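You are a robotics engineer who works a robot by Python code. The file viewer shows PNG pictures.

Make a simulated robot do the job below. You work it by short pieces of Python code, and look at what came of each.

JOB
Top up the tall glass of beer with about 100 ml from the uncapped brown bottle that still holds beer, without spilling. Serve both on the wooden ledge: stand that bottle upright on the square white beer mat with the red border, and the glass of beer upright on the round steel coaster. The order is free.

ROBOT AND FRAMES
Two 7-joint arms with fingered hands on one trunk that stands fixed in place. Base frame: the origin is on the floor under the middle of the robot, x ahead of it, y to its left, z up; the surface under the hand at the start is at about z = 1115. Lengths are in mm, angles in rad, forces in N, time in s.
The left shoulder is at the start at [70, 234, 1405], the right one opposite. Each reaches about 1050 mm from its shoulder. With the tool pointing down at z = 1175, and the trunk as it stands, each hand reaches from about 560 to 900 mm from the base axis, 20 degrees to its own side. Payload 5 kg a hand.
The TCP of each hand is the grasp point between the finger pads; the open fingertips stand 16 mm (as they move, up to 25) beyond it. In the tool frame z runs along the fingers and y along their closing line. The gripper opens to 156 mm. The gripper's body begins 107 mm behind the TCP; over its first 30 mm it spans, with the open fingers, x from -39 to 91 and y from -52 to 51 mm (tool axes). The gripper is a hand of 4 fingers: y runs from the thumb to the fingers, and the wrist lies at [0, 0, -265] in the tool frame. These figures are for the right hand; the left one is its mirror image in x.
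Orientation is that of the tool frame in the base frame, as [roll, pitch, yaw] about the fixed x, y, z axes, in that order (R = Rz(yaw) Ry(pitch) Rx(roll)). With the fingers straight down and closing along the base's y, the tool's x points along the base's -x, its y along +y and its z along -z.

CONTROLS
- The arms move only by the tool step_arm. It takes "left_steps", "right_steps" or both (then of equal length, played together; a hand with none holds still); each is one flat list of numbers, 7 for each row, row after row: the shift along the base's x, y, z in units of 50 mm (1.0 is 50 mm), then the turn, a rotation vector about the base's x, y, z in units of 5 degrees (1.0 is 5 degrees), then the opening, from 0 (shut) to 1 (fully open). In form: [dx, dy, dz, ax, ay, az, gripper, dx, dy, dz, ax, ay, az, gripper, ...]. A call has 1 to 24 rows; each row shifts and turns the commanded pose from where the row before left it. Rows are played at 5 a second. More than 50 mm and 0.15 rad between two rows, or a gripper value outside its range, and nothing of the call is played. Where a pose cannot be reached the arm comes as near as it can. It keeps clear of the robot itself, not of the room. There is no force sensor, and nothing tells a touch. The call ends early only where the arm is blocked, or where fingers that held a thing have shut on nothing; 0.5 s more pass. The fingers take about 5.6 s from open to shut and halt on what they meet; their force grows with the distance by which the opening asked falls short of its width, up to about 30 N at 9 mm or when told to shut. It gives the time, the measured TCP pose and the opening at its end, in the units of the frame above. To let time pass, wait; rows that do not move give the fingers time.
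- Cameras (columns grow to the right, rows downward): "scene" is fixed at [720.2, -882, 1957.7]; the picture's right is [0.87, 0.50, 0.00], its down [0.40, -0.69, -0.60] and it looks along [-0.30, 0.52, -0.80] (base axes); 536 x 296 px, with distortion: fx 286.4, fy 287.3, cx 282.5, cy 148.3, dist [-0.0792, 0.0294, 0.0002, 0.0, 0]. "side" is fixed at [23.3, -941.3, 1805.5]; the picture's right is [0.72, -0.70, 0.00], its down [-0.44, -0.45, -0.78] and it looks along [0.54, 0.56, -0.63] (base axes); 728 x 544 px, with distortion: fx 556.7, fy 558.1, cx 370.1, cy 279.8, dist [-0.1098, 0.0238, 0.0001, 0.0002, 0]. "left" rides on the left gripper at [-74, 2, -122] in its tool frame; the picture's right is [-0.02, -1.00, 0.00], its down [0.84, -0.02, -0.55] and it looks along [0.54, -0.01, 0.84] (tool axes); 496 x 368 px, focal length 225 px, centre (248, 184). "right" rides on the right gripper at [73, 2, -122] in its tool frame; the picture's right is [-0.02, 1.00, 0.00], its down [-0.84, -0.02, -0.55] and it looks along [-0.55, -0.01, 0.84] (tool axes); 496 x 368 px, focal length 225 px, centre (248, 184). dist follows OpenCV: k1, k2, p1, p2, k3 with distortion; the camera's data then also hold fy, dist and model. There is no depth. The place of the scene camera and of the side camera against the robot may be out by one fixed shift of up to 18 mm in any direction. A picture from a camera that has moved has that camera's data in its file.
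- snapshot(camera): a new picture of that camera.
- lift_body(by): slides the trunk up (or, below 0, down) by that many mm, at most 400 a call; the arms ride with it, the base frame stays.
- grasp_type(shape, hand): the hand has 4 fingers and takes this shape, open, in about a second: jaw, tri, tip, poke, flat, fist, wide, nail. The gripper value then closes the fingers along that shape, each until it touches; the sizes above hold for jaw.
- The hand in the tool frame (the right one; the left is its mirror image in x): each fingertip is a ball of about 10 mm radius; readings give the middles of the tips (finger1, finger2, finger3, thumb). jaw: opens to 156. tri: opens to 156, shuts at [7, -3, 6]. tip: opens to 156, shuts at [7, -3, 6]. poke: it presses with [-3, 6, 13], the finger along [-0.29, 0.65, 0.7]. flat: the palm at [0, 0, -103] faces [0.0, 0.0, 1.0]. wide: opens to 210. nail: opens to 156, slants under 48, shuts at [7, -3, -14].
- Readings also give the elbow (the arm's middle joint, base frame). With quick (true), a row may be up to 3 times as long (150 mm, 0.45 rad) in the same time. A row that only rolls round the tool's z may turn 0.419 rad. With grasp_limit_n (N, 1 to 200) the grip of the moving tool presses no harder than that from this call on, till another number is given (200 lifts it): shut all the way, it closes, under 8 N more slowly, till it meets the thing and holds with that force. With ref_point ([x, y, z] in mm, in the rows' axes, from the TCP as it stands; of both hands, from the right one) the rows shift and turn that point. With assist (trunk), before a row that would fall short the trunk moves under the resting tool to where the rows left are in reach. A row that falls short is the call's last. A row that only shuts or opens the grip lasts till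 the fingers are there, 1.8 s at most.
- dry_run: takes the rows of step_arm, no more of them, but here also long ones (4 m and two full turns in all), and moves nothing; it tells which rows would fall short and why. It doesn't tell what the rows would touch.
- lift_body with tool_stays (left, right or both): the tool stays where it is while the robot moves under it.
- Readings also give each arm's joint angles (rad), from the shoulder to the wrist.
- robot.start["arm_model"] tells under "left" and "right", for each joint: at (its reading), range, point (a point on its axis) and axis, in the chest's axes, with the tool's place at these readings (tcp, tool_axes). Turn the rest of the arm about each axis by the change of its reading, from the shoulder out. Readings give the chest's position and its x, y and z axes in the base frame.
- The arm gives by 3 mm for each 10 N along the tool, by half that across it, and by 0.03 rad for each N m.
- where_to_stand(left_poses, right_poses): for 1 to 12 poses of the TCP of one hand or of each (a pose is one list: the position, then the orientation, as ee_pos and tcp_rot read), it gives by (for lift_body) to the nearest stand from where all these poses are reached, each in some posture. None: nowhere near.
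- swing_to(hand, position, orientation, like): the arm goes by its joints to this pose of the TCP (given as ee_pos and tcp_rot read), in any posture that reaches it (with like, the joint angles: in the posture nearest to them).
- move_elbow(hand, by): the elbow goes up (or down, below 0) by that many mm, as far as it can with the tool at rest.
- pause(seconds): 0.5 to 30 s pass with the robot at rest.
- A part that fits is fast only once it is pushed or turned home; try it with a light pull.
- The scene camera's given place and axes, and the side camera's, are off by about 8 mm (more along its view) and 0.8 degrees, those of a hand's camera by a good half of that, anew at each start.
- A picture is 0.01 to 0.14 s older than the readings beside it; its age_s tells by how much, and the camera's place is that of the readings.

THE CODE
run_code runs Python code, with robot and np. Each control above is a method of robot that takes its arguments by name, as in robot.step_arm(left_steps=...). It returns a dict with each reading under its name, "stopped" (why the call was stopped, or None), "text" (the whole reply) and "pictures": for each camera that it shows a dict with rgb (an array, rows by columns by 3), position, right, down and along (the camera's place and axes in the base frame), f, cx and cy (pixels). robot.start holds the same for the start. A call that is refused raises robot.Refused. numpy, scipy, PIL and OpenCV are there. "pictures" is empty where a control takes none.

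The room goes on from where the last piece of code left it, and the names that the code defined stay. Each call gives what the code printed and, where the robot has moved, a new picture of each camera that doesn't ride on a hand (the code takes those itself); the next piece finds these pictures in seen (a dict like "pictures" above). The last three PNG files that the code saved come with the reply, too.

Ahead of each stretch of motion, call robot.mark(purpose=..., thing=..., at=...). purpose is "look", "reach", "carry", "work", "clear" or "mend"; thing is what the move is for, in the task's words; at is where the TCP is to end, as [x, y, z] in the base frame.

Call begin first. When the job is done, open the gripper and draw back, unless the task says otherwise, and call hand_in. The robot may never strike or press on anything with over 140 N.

Request:
begin()

```text
The code runs in /workdir/runs/start0.
t: 0.0
left_ee_pos: [532.2, -52.7, 1419.6]
left_tcp_rot: [3.141, -0.001, -3.14]
left_gripper_width: 156.1
left_shape: jaw
left_fingertips: [[-21.4, 88.2, 5.7], [22.1, 88.0, 5.8], [22.6, -87.8, 5.7], [-22.5, -87.8, 5.5]]
left_joint angles: [1.881, 0.316, -1.328, 1.353, -1.337, 1.957, -0.45]
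left_elbow: [394.8, 313.4, 1516.7]
right_ee_pos: [352.5, -402.3, 1472.7]
right_tcp_rot: [3.141, 0.0, 3.141]
right_gripper_width: 155.9
right_shape: jaw
right_fingertips: [[21.2, 87.0, 6.5], [-21.9, 87.2, 6.0], [-21.9, -86.8, 5.5], [22.4, -87.2, 6.1]]
right_joint angles: [0.646, 2.225, -0.164, 1.913, -0.862, 1.874, 1.752]
right_elbow: [-28.3, -515.5, 1592.6]
trunk travel left (down, up): [-791.0, 149.0]
chest position: [1.8, -0.5, 1404.9]
chest axes: [[1.0, 0.0004, -0.0001], [-0.0004, 1.0, 0.0002], [0.0001, -0.0002, 1.0]]
at 0 s; pictures: scene, side
```

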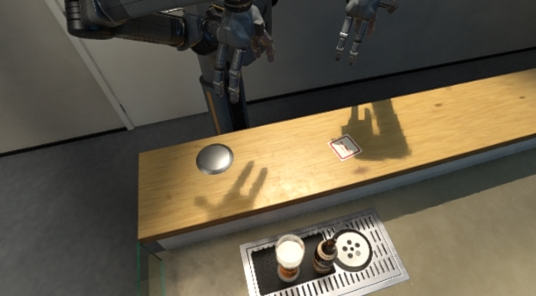

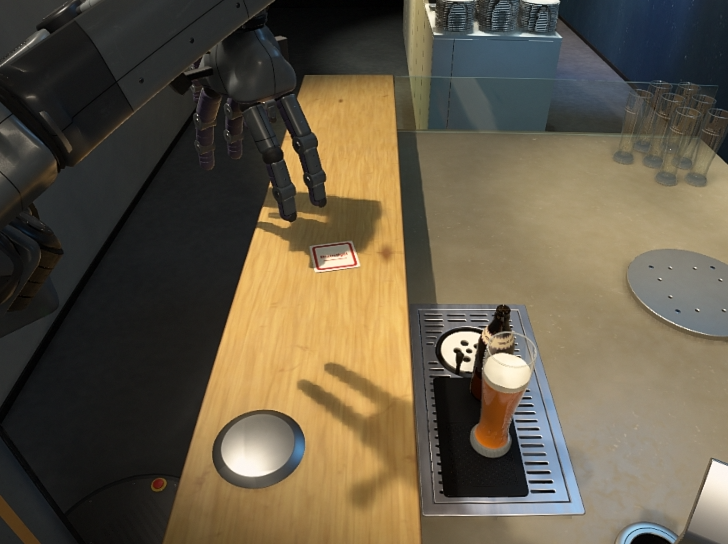

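```python
import numpy as np, cv2
from PIL import Image
S=robot.start
print(S.keys())
for k,v in S['pictures'].items():
    print(k,{a:(b if a!='rgb' else b.shape) for a,b in v.items()})
print(S['arm_model'])
import os; print(os.getcwd(), os.listdir('.'))
def up(img,box,s,name):
    x0,y0,x1,y1=box
    im=cv2.resize(img[y0:y1,x0:x1],None,fx=s,fy=s,interpolation=cv2.INTER_CUBIC)
    Image.fromarray(im).save(name)
up(S['pictures']['scene']['rgb'],(0,0,536,296),3,'scene.png')
up(S['pictures']['side']['rgb'],(380,260,640,544),4,'side.png')
up(S['pictures']['scene']['rgb'],(220,190,420,296),7,'scene2.png')
```

```text
dict_keys(['stopped', 'text', 't', 'left_ee_pos', 'left_tcp_rot', 'left_gripper_width', 'left_shape', 'left_fingertips', 'left_joint angles', 'left_elbow', 'right_ee_pos', 'right_tcp_rot', 'right_gripper_width', 'right_shape', 'right_fingertips', 'right_joint angles', 'right_elbow', 'trunk travel left (down, up)', 'chest position', 'chest axes', 'pictures', 'arm_model'])
scene {'position': array([ 720.2, -882. , 1957.7]), 'right': array([0.8663, 0.4995, 0.    ]), 'down': array([ 0.4002, -0.694 , -0.5985]), 'along': array([-0.299 ,  0.5185, -0.8011]), 'f': 286.4, 'cx': 282.5, 'cy': 148.3, 'fy': 287.3, 'dist': array([-0.0792,  0.0294,  0.0002,  0.    ,  0.    ]), 'model': 'radial', 'age_s': 0.052, 'rgb': (296, 536, 3)}
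right {'position': array([ 279.9, -399.7, 1594.9]), 'right': array([ 2.350e-02,  9.997e-01, -4.000e-04]), 'down': array([ 0.8375, -0.0195,  0.546 ]), 'along': array([ 0.5459, -0.0131, -0.8377]), 'f': 225.2, 'cx': 248.0, 'cy': 184.0, 'age_s': 0.049, 'rgb': (368, 496, 3)}
left {'position': array([ 606.1,  -51.4, 1541.4]), 'right': array([ 0.0255, -0.9997,  0.    ]), 'down': array([-0.8387, -0.0214,  0.5442]), 'along': array([-0.544 , -0.0138, -0.839 ]), 'f': 225.2, 'cx': 248.0, 'cy': 184.0, 'age_s': 0.05, 'rgb': (368, 496, 3)}
side {'position': array([  23.3, -941.3, 1805.5]), 'right': array([ 0.7185, -0.6956,  0.    ]), 'down': array([-0.4393, -0.4537, -0.7753]), 'along': array([ 0.5393,  0.557 , -0.6316]), 'f': 556.7, 'cx': 370.1, 'cy': 279.8, 'fy': 558.1, 'dist': array([-1.098e-01,  2.380e-02,  1.000e-04,  2.000e-04,  0.000e+00]), 'model': 'radial', 'age_s': 0.049, 'rgb': (544, 728, 3)}
{'left': {'at': [1.88199, 0.31643, -1.3282, 1.35333, -1.33622, 1.95617, -0.4496], 'range': [[-1.15192, 2.96706], [-0.40143, 2.56563], [-2.56563, 2.56563], [0.03491, 2.51327], [-2.86234, 2.86234], [-2.00713, 2.00713], [-3.00197, 3.00197]], 'point': [[69.8, 157.3, 0.1], [69.8, 233.9, 0.0], [165.2, 266.7, 30.7], [394.8, 312.9, 112.9], [476.9, 216.7, 170.8], [532.0, -52.4, 279.1], [532.0, -52.5, 224.1]], 'axis': [[0.0, -1.0, 0.0002], [-0.3063, 0.0002, 0.9519], [-0.9047, -0.3112, -0.291], [0.3685, -0.2285, -0.9011], [-0.4041, 0.8336, -0.3766], [0.8999, 0.4361, -0.0005], [0.0001, 0.0008, 1.0]], 'slides': [False, False, False, False, False, False, False], 'tcp': [531.9, -52.6, 14.5], 'tool_axes': [[-1.0, -0.0017, 0.0001], [-0.0017, 1.0, -0.0008], [-0.0001, -0.0008, -1.0]]}, 'right': {'at': [0.6456, 2.2246, -0.16389, 1.91288, -0.86149, 1.87379, 1.75214], 'range': [[-1.15192, 2.96706], [-0.40143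, 2.56563], [-2.56563, 2.56563], [0.03491, 2.51327], [-2.86234, 2.86234], [-2.00713, 2.00713], [-3.00197, 3.00197]], 'point': [[69.8, -156.7, 0.1], [69.8, -233.3, 0.1], [31.2, -317.0, 51.4], [-30.4, -515.5, 187.0], [94.7, -517.7, 247.8], [352.2, -401.4, 333.7], [352.2, -401.4, 278.7]], 'axis': [[0.0, -1.0, 0.0002], [-0.7986, -0.0001, -0.6018], [-0.3661, -0.7936, 0.4859], [-0.3409, 0.6002, 0.7235], [0.9385, 0.1728, 0.2989], [-0.1808, 0.9835, -0.001], [0.0008, -0.0009, -1.0]], 'slides': [False, False, False, False, False, False, False], 'tcp': [352.4, -401.6, 69.0], 'tool_axes': [[-1.0, -0.0004, -0.0008], [-0.0004, 1.0, -0.0009], [0.0008, -0.0009, -1.0]]}}
/workdir/runs/start0 ['now.json', '.link', '.new', '.mark', '.shown', 'printed.txt', 'pics']
at 0 s; pictures: scene.png, side.png, scene2.png
```

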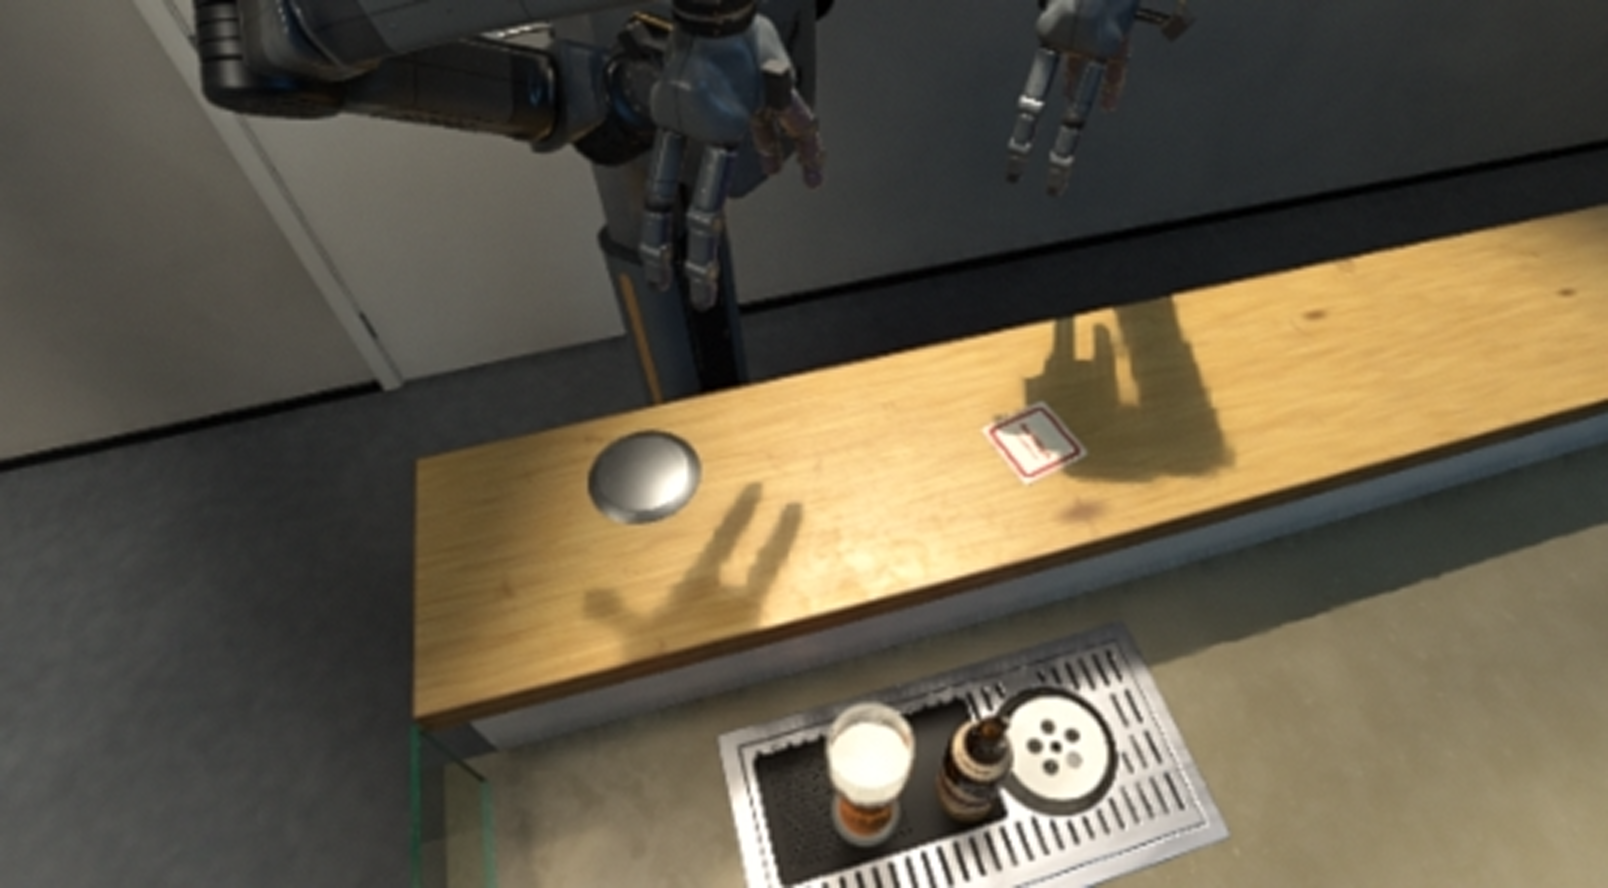

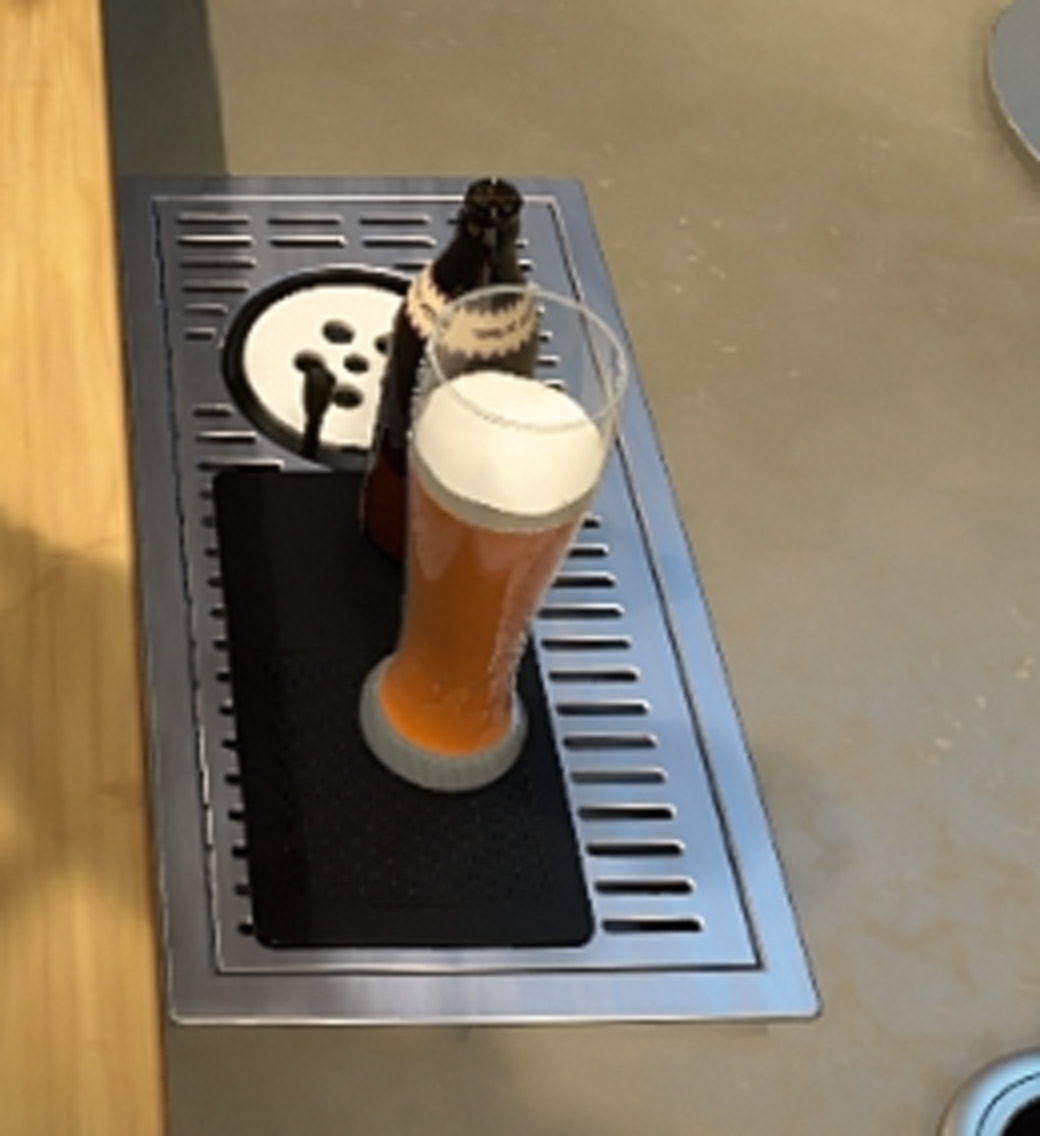

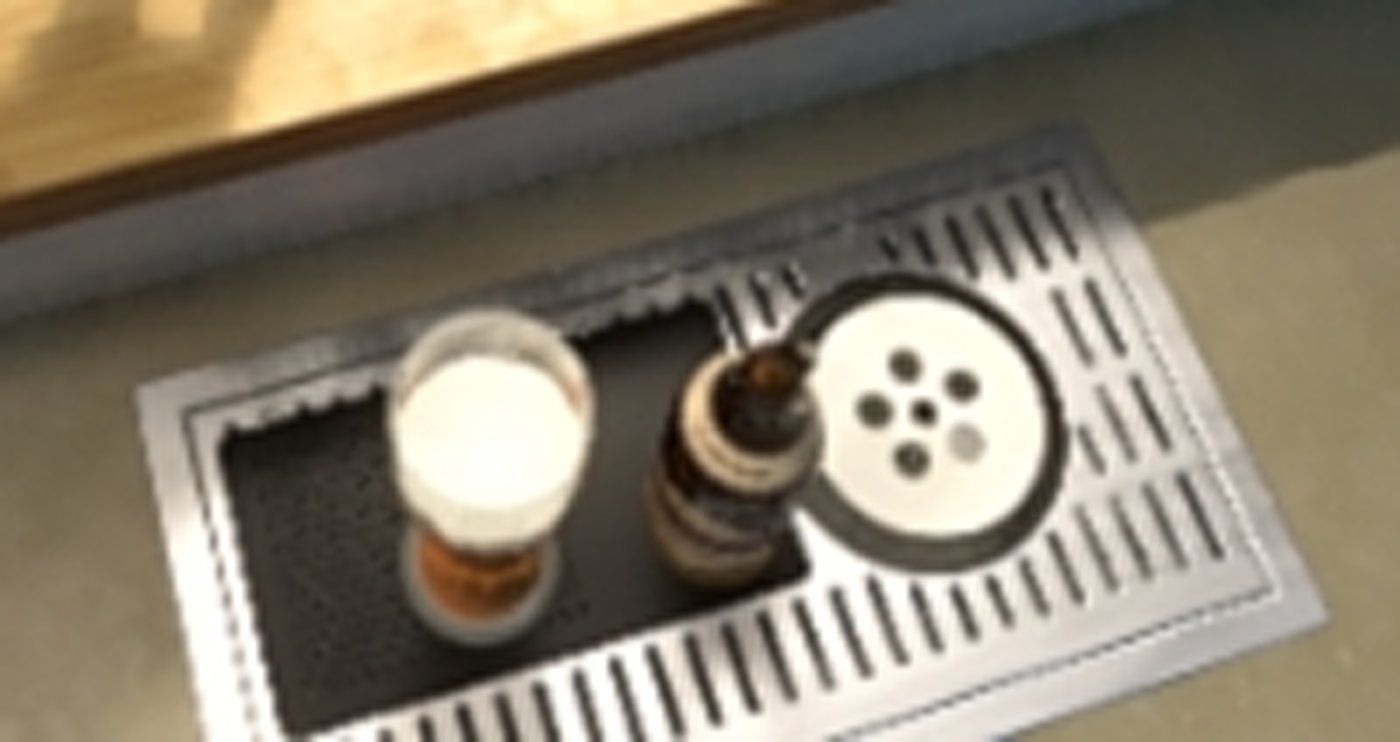

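```python
P0=S['pictures']
up(P0['left']['rgb'],(0,0,496,368),2.5,'l.png')
up(P0['right']['rgb'],(0,0,496,368),2.5,'r.png')
up(P0['side']['rgb'],(0,0,728,544),2,'side.png')
def ray(c,u,v):
    fy=c.get('fy',c['f'])
    K=np.array([[c['f'],0,c['cx']],[0,fy,c['cy']],[0,0,1.]])
    d=np.array(c.get('dist',np.zeros(5)),float)
    p=cv2.undistortPointsIter(np.array([[[u,v]]],float),K,d,None,None,(3,50,1e-9))[0,0]
    r=p[0]*np.array(c['right'])+p[1]*np.array(c['down'])+np.array(c['along'])
    return np.array(c['position'],float),r/np.linalg.norm(r)
def proj(c,X):
    X=np.atleast_2d(X)-c['position']
    x=X@c['right']/(X@c['along']); y=X@c['down']/(X@c['along'])
    d=np.array(c.get('dist',np.zeros(5)),float)
    r2=x*x+y*y; k=1+d[0]*r2+d[1]*r2**2+d[4]*r2**3
    xd=x*k+2*d[2]*x*y+d[3]*(r2+2*x*x); yd=y*k+d[2]*(r2+2*y*y)+2*d[3]*x*y
    return np.c_[c['f']*xd+c['cx'],c.get('fy',c['f'])*yd+c['cy']]
def tri(*rs):
    A=np.zeros((3,3));b=np.zeros(3)
    for o,d in rs:
        M=np.eye(3)-np.outer(d,d);A+=M;b+=M@o
    X=np.linalg.solve(A,b)
    return X.round(1),[round(float(np.linalg.norm(np.cross(X-o,d))),1) for o,d in rs]
def onz(c,u,v,z):
    o,d=ray(c,u,v);return (o+d*(z-o[2])/d[2]).round(1)
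sc,sd=P0['scene'],P0['side']
def a(u,v): return (220+(u+.5)/7-.5,190+(v+.5)/7-.5)
def b(u,v): return (380+(u+.5)/4-.5,260+(v+.5)/4-.5)
pts={'bottle top':(a(778,368),b(493,200)),'glass rim':(a(492,405),b(529,356)),'tray c1':(a(137,388),b(172,1022)),'tray c3':(a(1328,620),b(579,179)),'rinser':(a(925,411),b(356,362)),
'glass foot':(a(480,568),b(443,718)),'matblack1':(a(222,432),b(257,945)),'matblack2':(a(712,295),b(212,468)),'coaster':((214.5,158.5),(258.5,448)),'mat':((344.5,147.3),(335,256.5))}
for k,(p,q) in pts.items(): print(k,tri(ray(sc,*p),ray(sd,*q)))
```

```text
bottle top (array([ 704.5, -577.3, 1139.4]), [2.0, 2.0])
glass rim (array([ 612.7, -656.1, 1164.5]), [1.7, 1.7])
tray c1 (array([ 412.3, -667.5,  910.2]), [0.4, 0.4])
tray c3 (array([ 994. , -475.5,  909.2]), [4.5, 4.5])
rinser (array([ 777.1, -474.4,  906.4]), [3.5, 3.5])
glass foot (array([ 613.5, -657.9,  918.4]), [0.2, 0.2])
matblack1 (array([ 464.5, -667.3,  912.2]), [3.0, 3.0])
matblack2 (array([ 652.9, -476.2,  918.2]), [2.5, 2.5])
coaster (array([ 225. , -504.7, 1128.5]), [0.3, 0.3])
mat (array([ 604.8, -233.3, 1127.2]), [4.5, 4.5])
at 0 s; pictures: l.png, r.png, side.png
```

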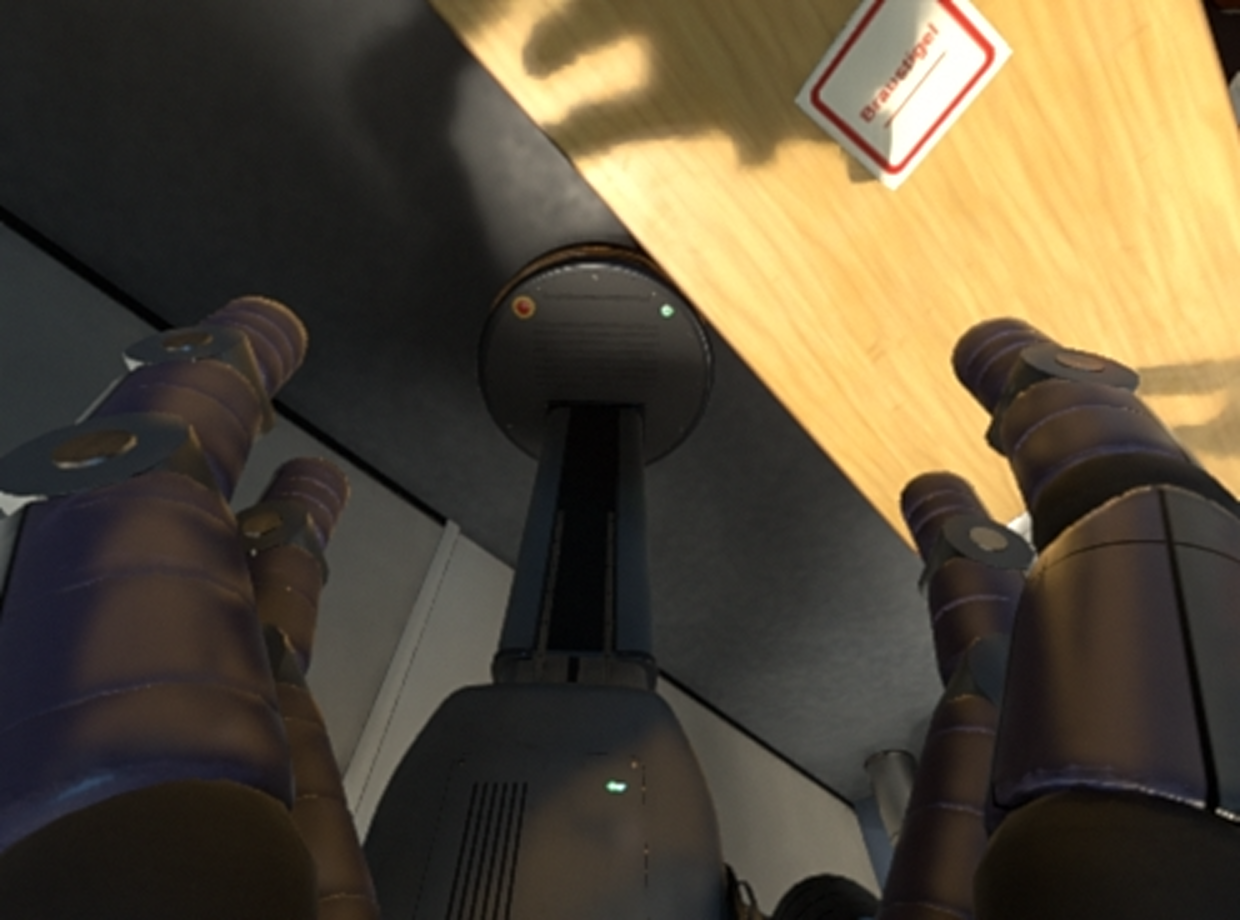

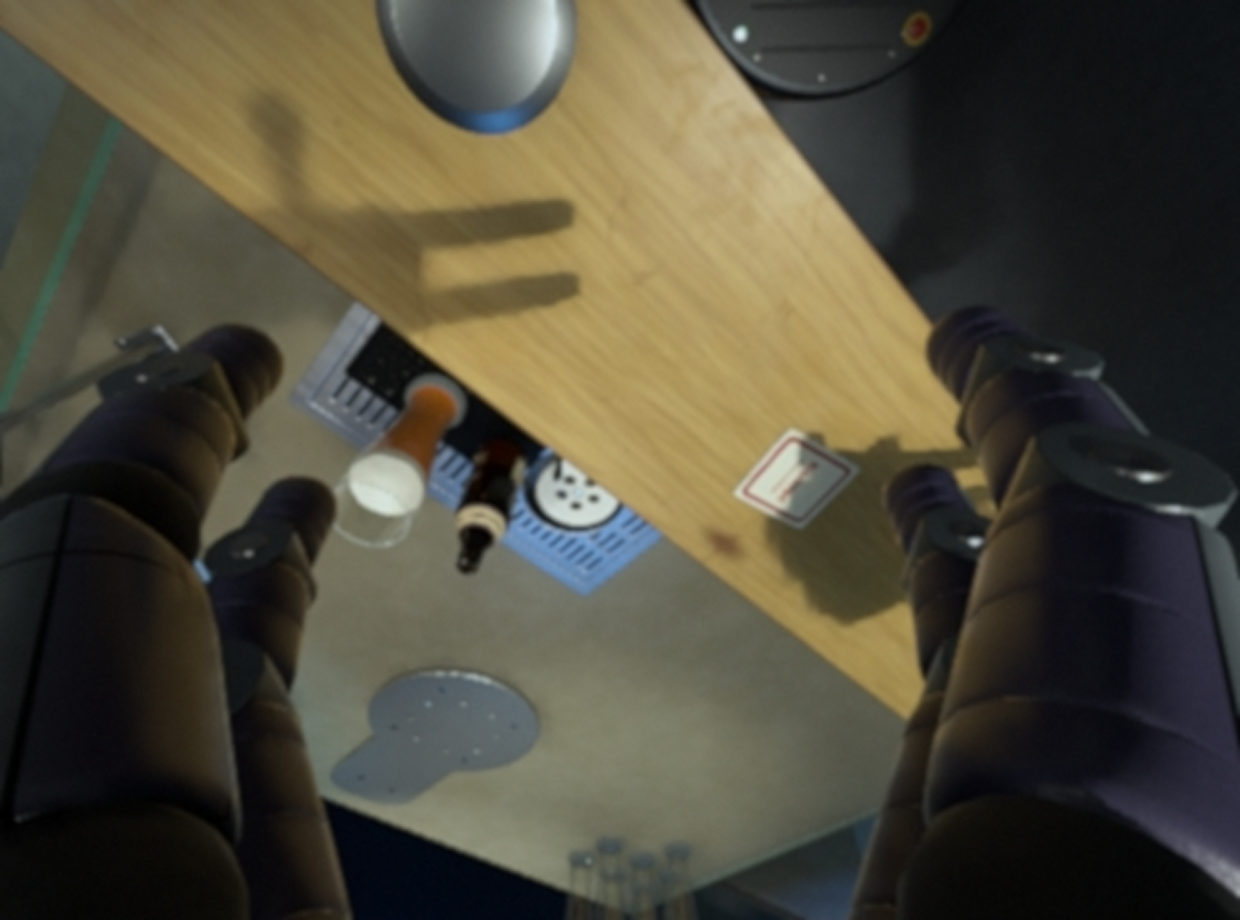

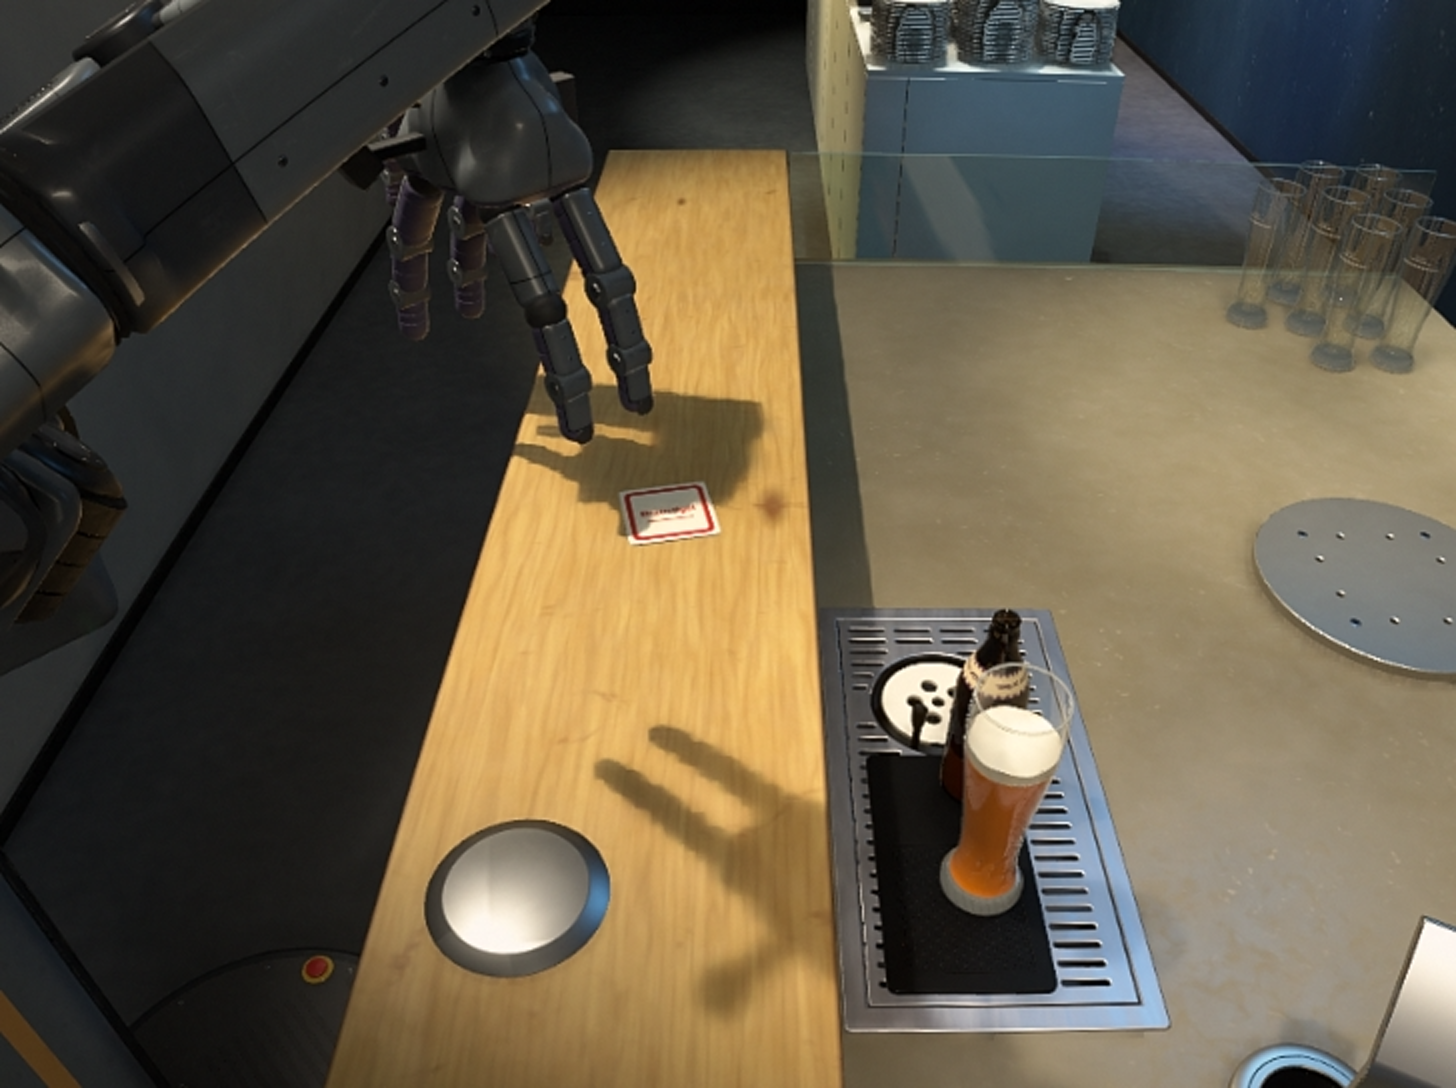

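```python
def zoom(c,box,s,name=None,pts=None,gamma=1.0,step=10,curves=None):
    img=c['rgb'] if isinstance(c,dict) else c
    x0,y0,x1,y1=box
    im=cv2.resize(np.ascontiguousarray(img[y0:y1,x0:x1]),None,fx=s,fy=s,interpolation=cv2.INTER_CUBIC)
    if gamma!=1: im=(255*(im/255.)**gamma).astype(np.uint8)
    T=lambda u,v:(int(round((u-x0+.5)*s-.5)),int(round((v-y0+.5)*s-.5)))
    if step:
      for u in range((x0//step+1)*step,x1,step):
        p=T(u,y0);cv2.line(im,(p[0],0),(p[0],8),(0,255,255),1);cv2.putText(im,str(u),(p[0]-12,20),0,.4,(0,255,255),1)
        for v in range((y0//step+1)*step,y1,step): cv2.circle(im,T(u,v),1,(0,255,255),-1)
      for v in range((y0//step+1)*step,y1,step):
        p=T(x0,v);cv2.line(im,(0,p[1]),(8,p[1]),(0,255,255),1);cv2.putText(im,str(v),(10,p[1]+4),0,.4,(0,255,255),1)
    if pts is not None:
        for u,v in pts: cv2.drawMarker(im,T(u,v),(255,0,255),0,10,1)
    if curves is not None:
        for cu in curves:
            cv2.polylines(im,[np.array([T(*p) for p in cu])],False,(0,255,0),1,cv2.LINE_AA)
    if name: Image.fromarray(im).save(name)
    return im
def mont(ims,name,cols=2):
    h=max(i.shape[0] for i in ims);w=max(i.shape[1] for i in ims)
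    rows=(len(ims)+cols-1)//cols
    M=np.zeros((rows*h,cols*w,3),np.uint8)
    for k,i in enumerate(ims): M[k//cols*h:k//cols*h+i.shape[0],k%cols*w:k%cols*w+i.shape[1]]=i
    Image.fromarray(M).save(name)
lc,rc=P0['left'],P0['right']
mont([zoom(sc,(318,125,373,170),12),zoom(sd,(303,230,369,284),10),zoom(rc,(286,165,352,219),10),zoom(lc,(308,0,418,90),6)],'m1.png')
mont([zoom(sc,(230,200,420,296),7),zoom(rc,(100,110,290,245),7)],'m2.png',1)
zoom(sd,(400,290,600,530),6,'m3.png')
```

```text
at 0 s; pictures: m1.png, m2.png, m3.png
```

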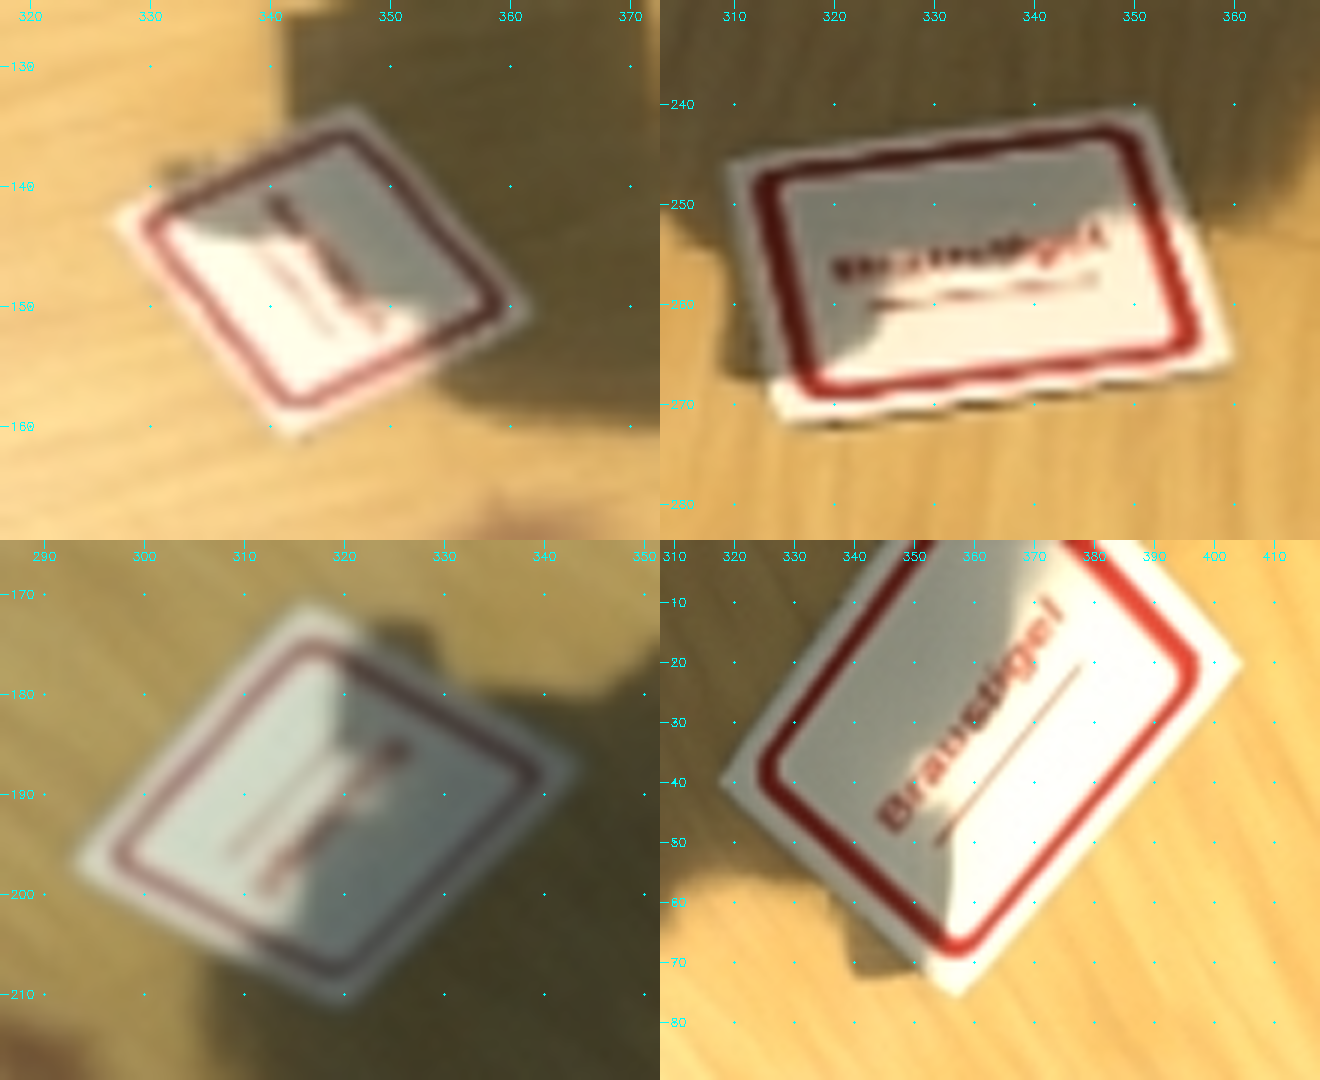

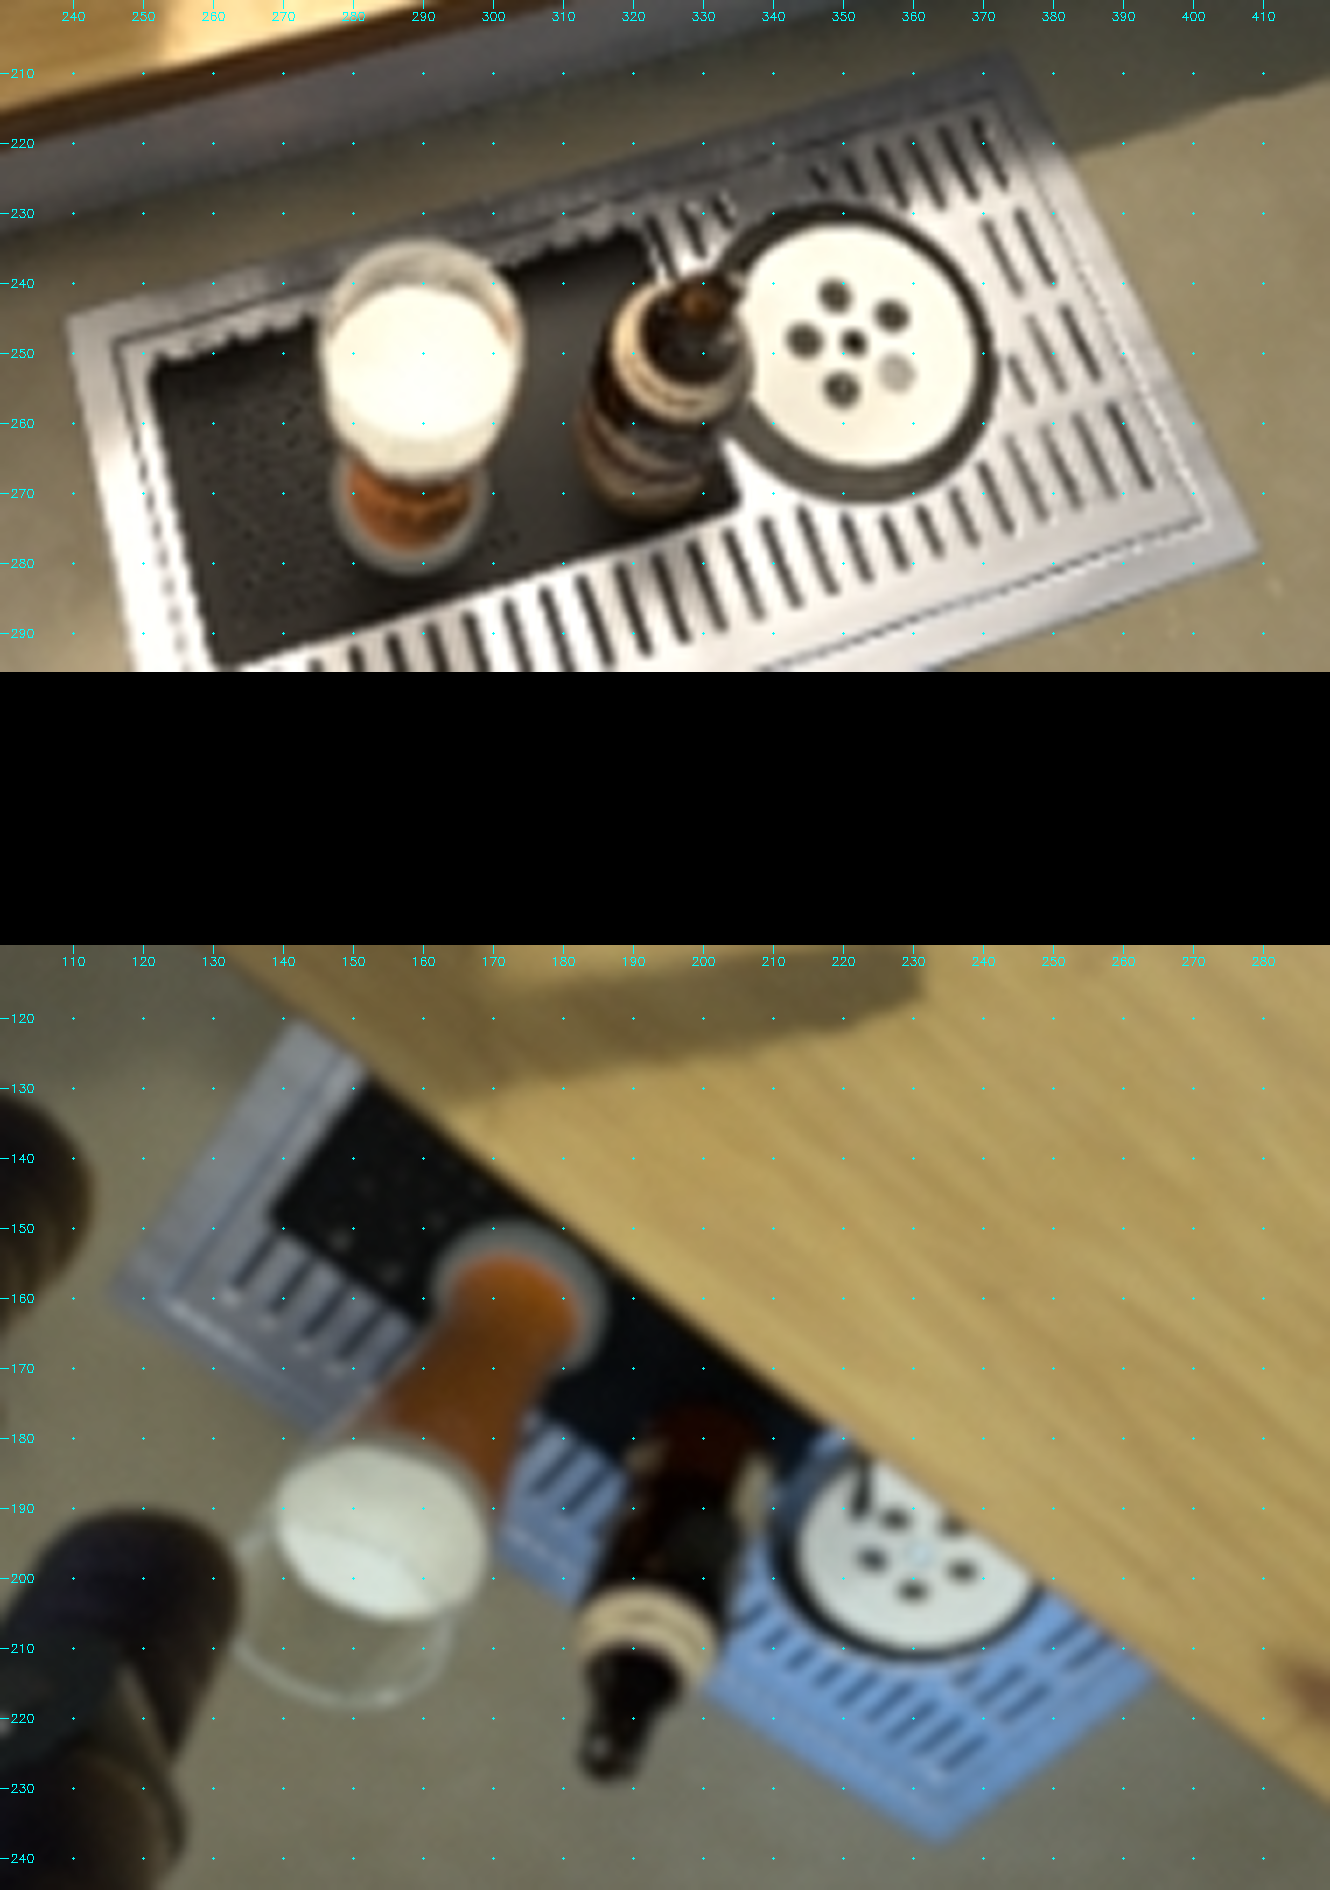

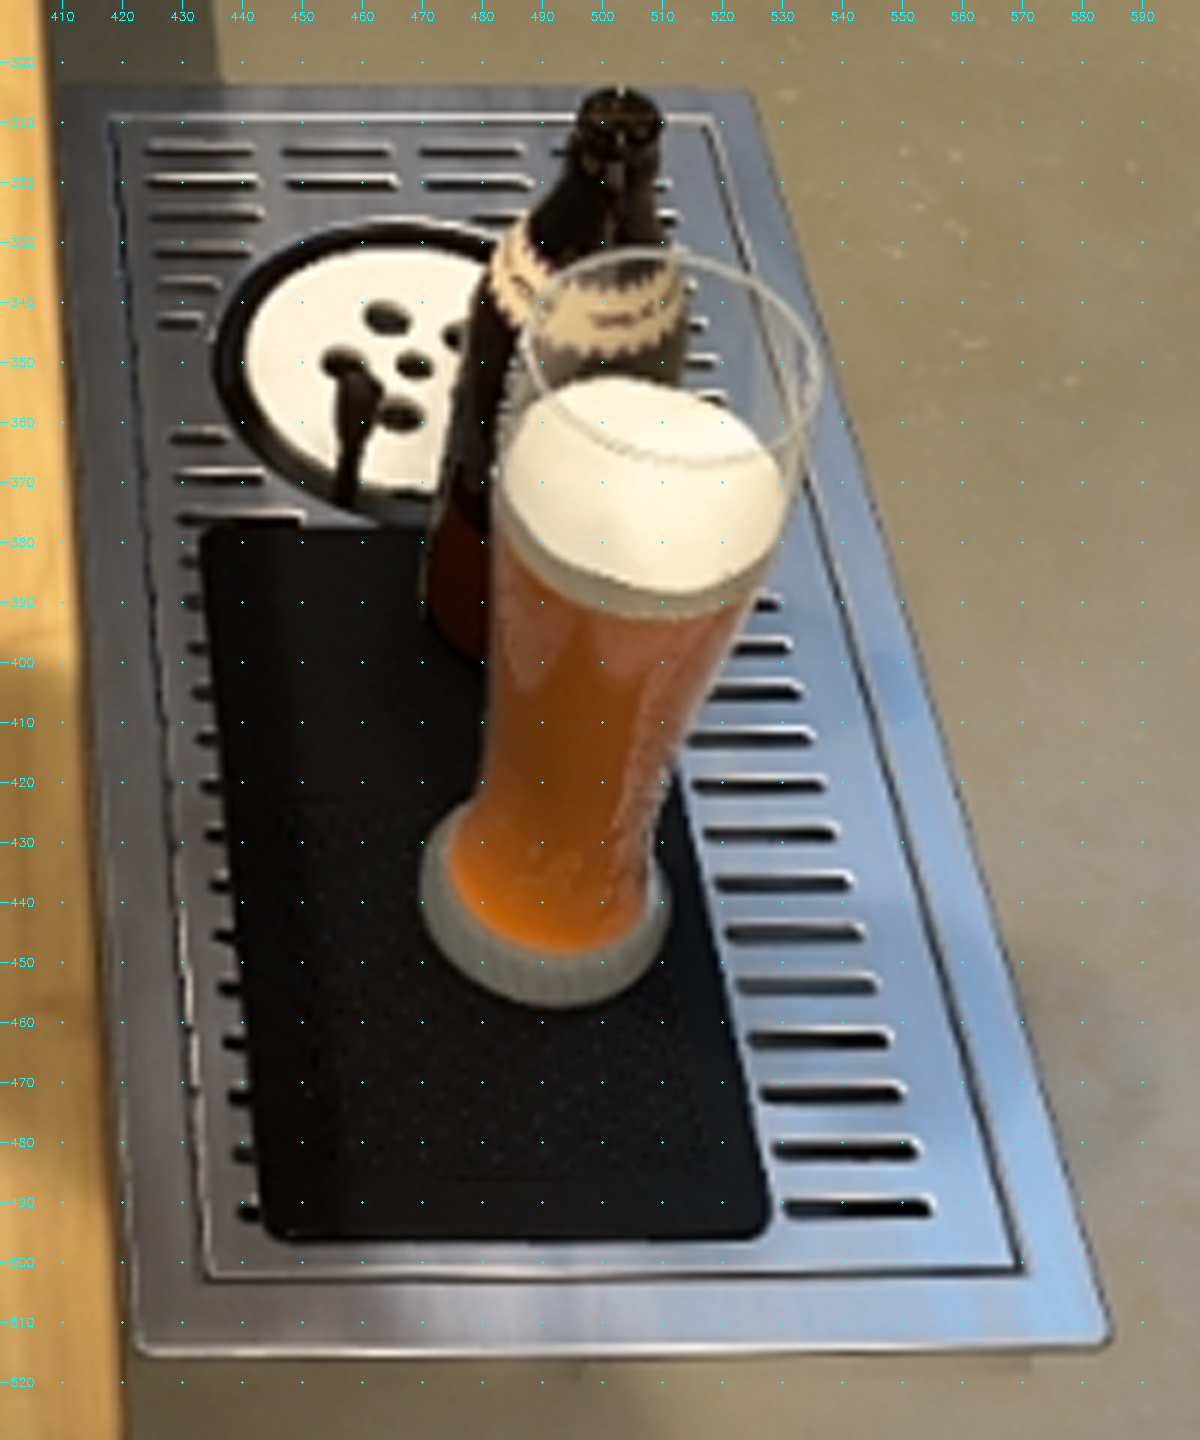

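```python
from scipy.spatial.transform import Rotation as Rot
def Rm(rpy): return Rot.from_euler('xyz',rpy).as_matrix()
def tips(r,h): return np.array(r[h+'_ee_pos'])+np.array(r[h+'_fingertips'])@Rm(r[h+'_tcp_rot']).T
tr,tl=tips(S,'right'),tips(S,'left')
print(tr,tl)
for c in (sc,sd): print(proj(c,tr).round(1),proj(c,tl).round(1))
mont([zoom(sc,(200,30,290,115),7,pts=proj(sc,tr),gamma=.6),zoom(sc,(320,10,400,80),8,pts=proj(sc,tl),gamma=.6),zoom(sd,(180,110,270,190),7,pts=np.r_[proj(sd,tr),proj(sd,tl)],gamma=.6),zoom(sd,(260,160,350,240),7,pts=proj(sd,tr),gamma=.6)],'m1.png')
mont([zoom(rc,(0,100,496,260),2.7,pts=proj(rc,tr),gamma=.7,step=20),zoom(lc,(0,100,496,260),2.7,pts=proj(lc,tl),gamma=.7,step=20)],'m2.png',1)
print(proj(rc,tr).round(1),proj(lc,tl).round(1))
print(tri(ray(sd,459,355),ray(rc,222.5,190)),tri(ray(sd,457,373),ray(rc,222.5,183)))
```

```text
[[ 331.35156686 -315.28361405 1466.251562  ]
 [ 374.45167764 -315.10945382 1466.75168044]
 [ 374.34855577 -489.10968903 1467.14855864]
 [ 330.0483267  -489.48307875 1466.54832168]] [[ 553.4538371    35.53732453 1413.93087587]
 [ 509.95413233   35.26810356 1413.8742574 ]
 [ 509.73411746 -140.5324982  1413.87056889]
 [ 554.8342379  -140.46078781 1414.02546876]]
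[[263.5  58. ]
 [276.6  62.4]
 [240.4 100.3]
 [225.9  94.4]] [[374.3  37.4]
 [362.2  33.8]
 [342.8  60.3]
 [356.4  64.9]]
[[209.  161.8]
 [236.1 151. ]
 [317.3 197.4]
 [287.6 212. ]] [[219.   90.9]
 [199.8  96.9]
 [250.9 122.4]
 [271.9 114.9]]
[[391.1 135.9]
 [371.9 194.8]
 [125.2 199.6]
 [101.5 140.4]] [[100.1 138.6]
 [121.1 197.4]
 [369.5 202.7]
 [393.3 143.6]]
(array([ 715. , -497.4,  955.1]), [3.7, 3.7]) (array([ 714.5, -501.7,  905.9]), [6.7, 6.7])
at 0 s; pictures: m1.png, m2.png
```

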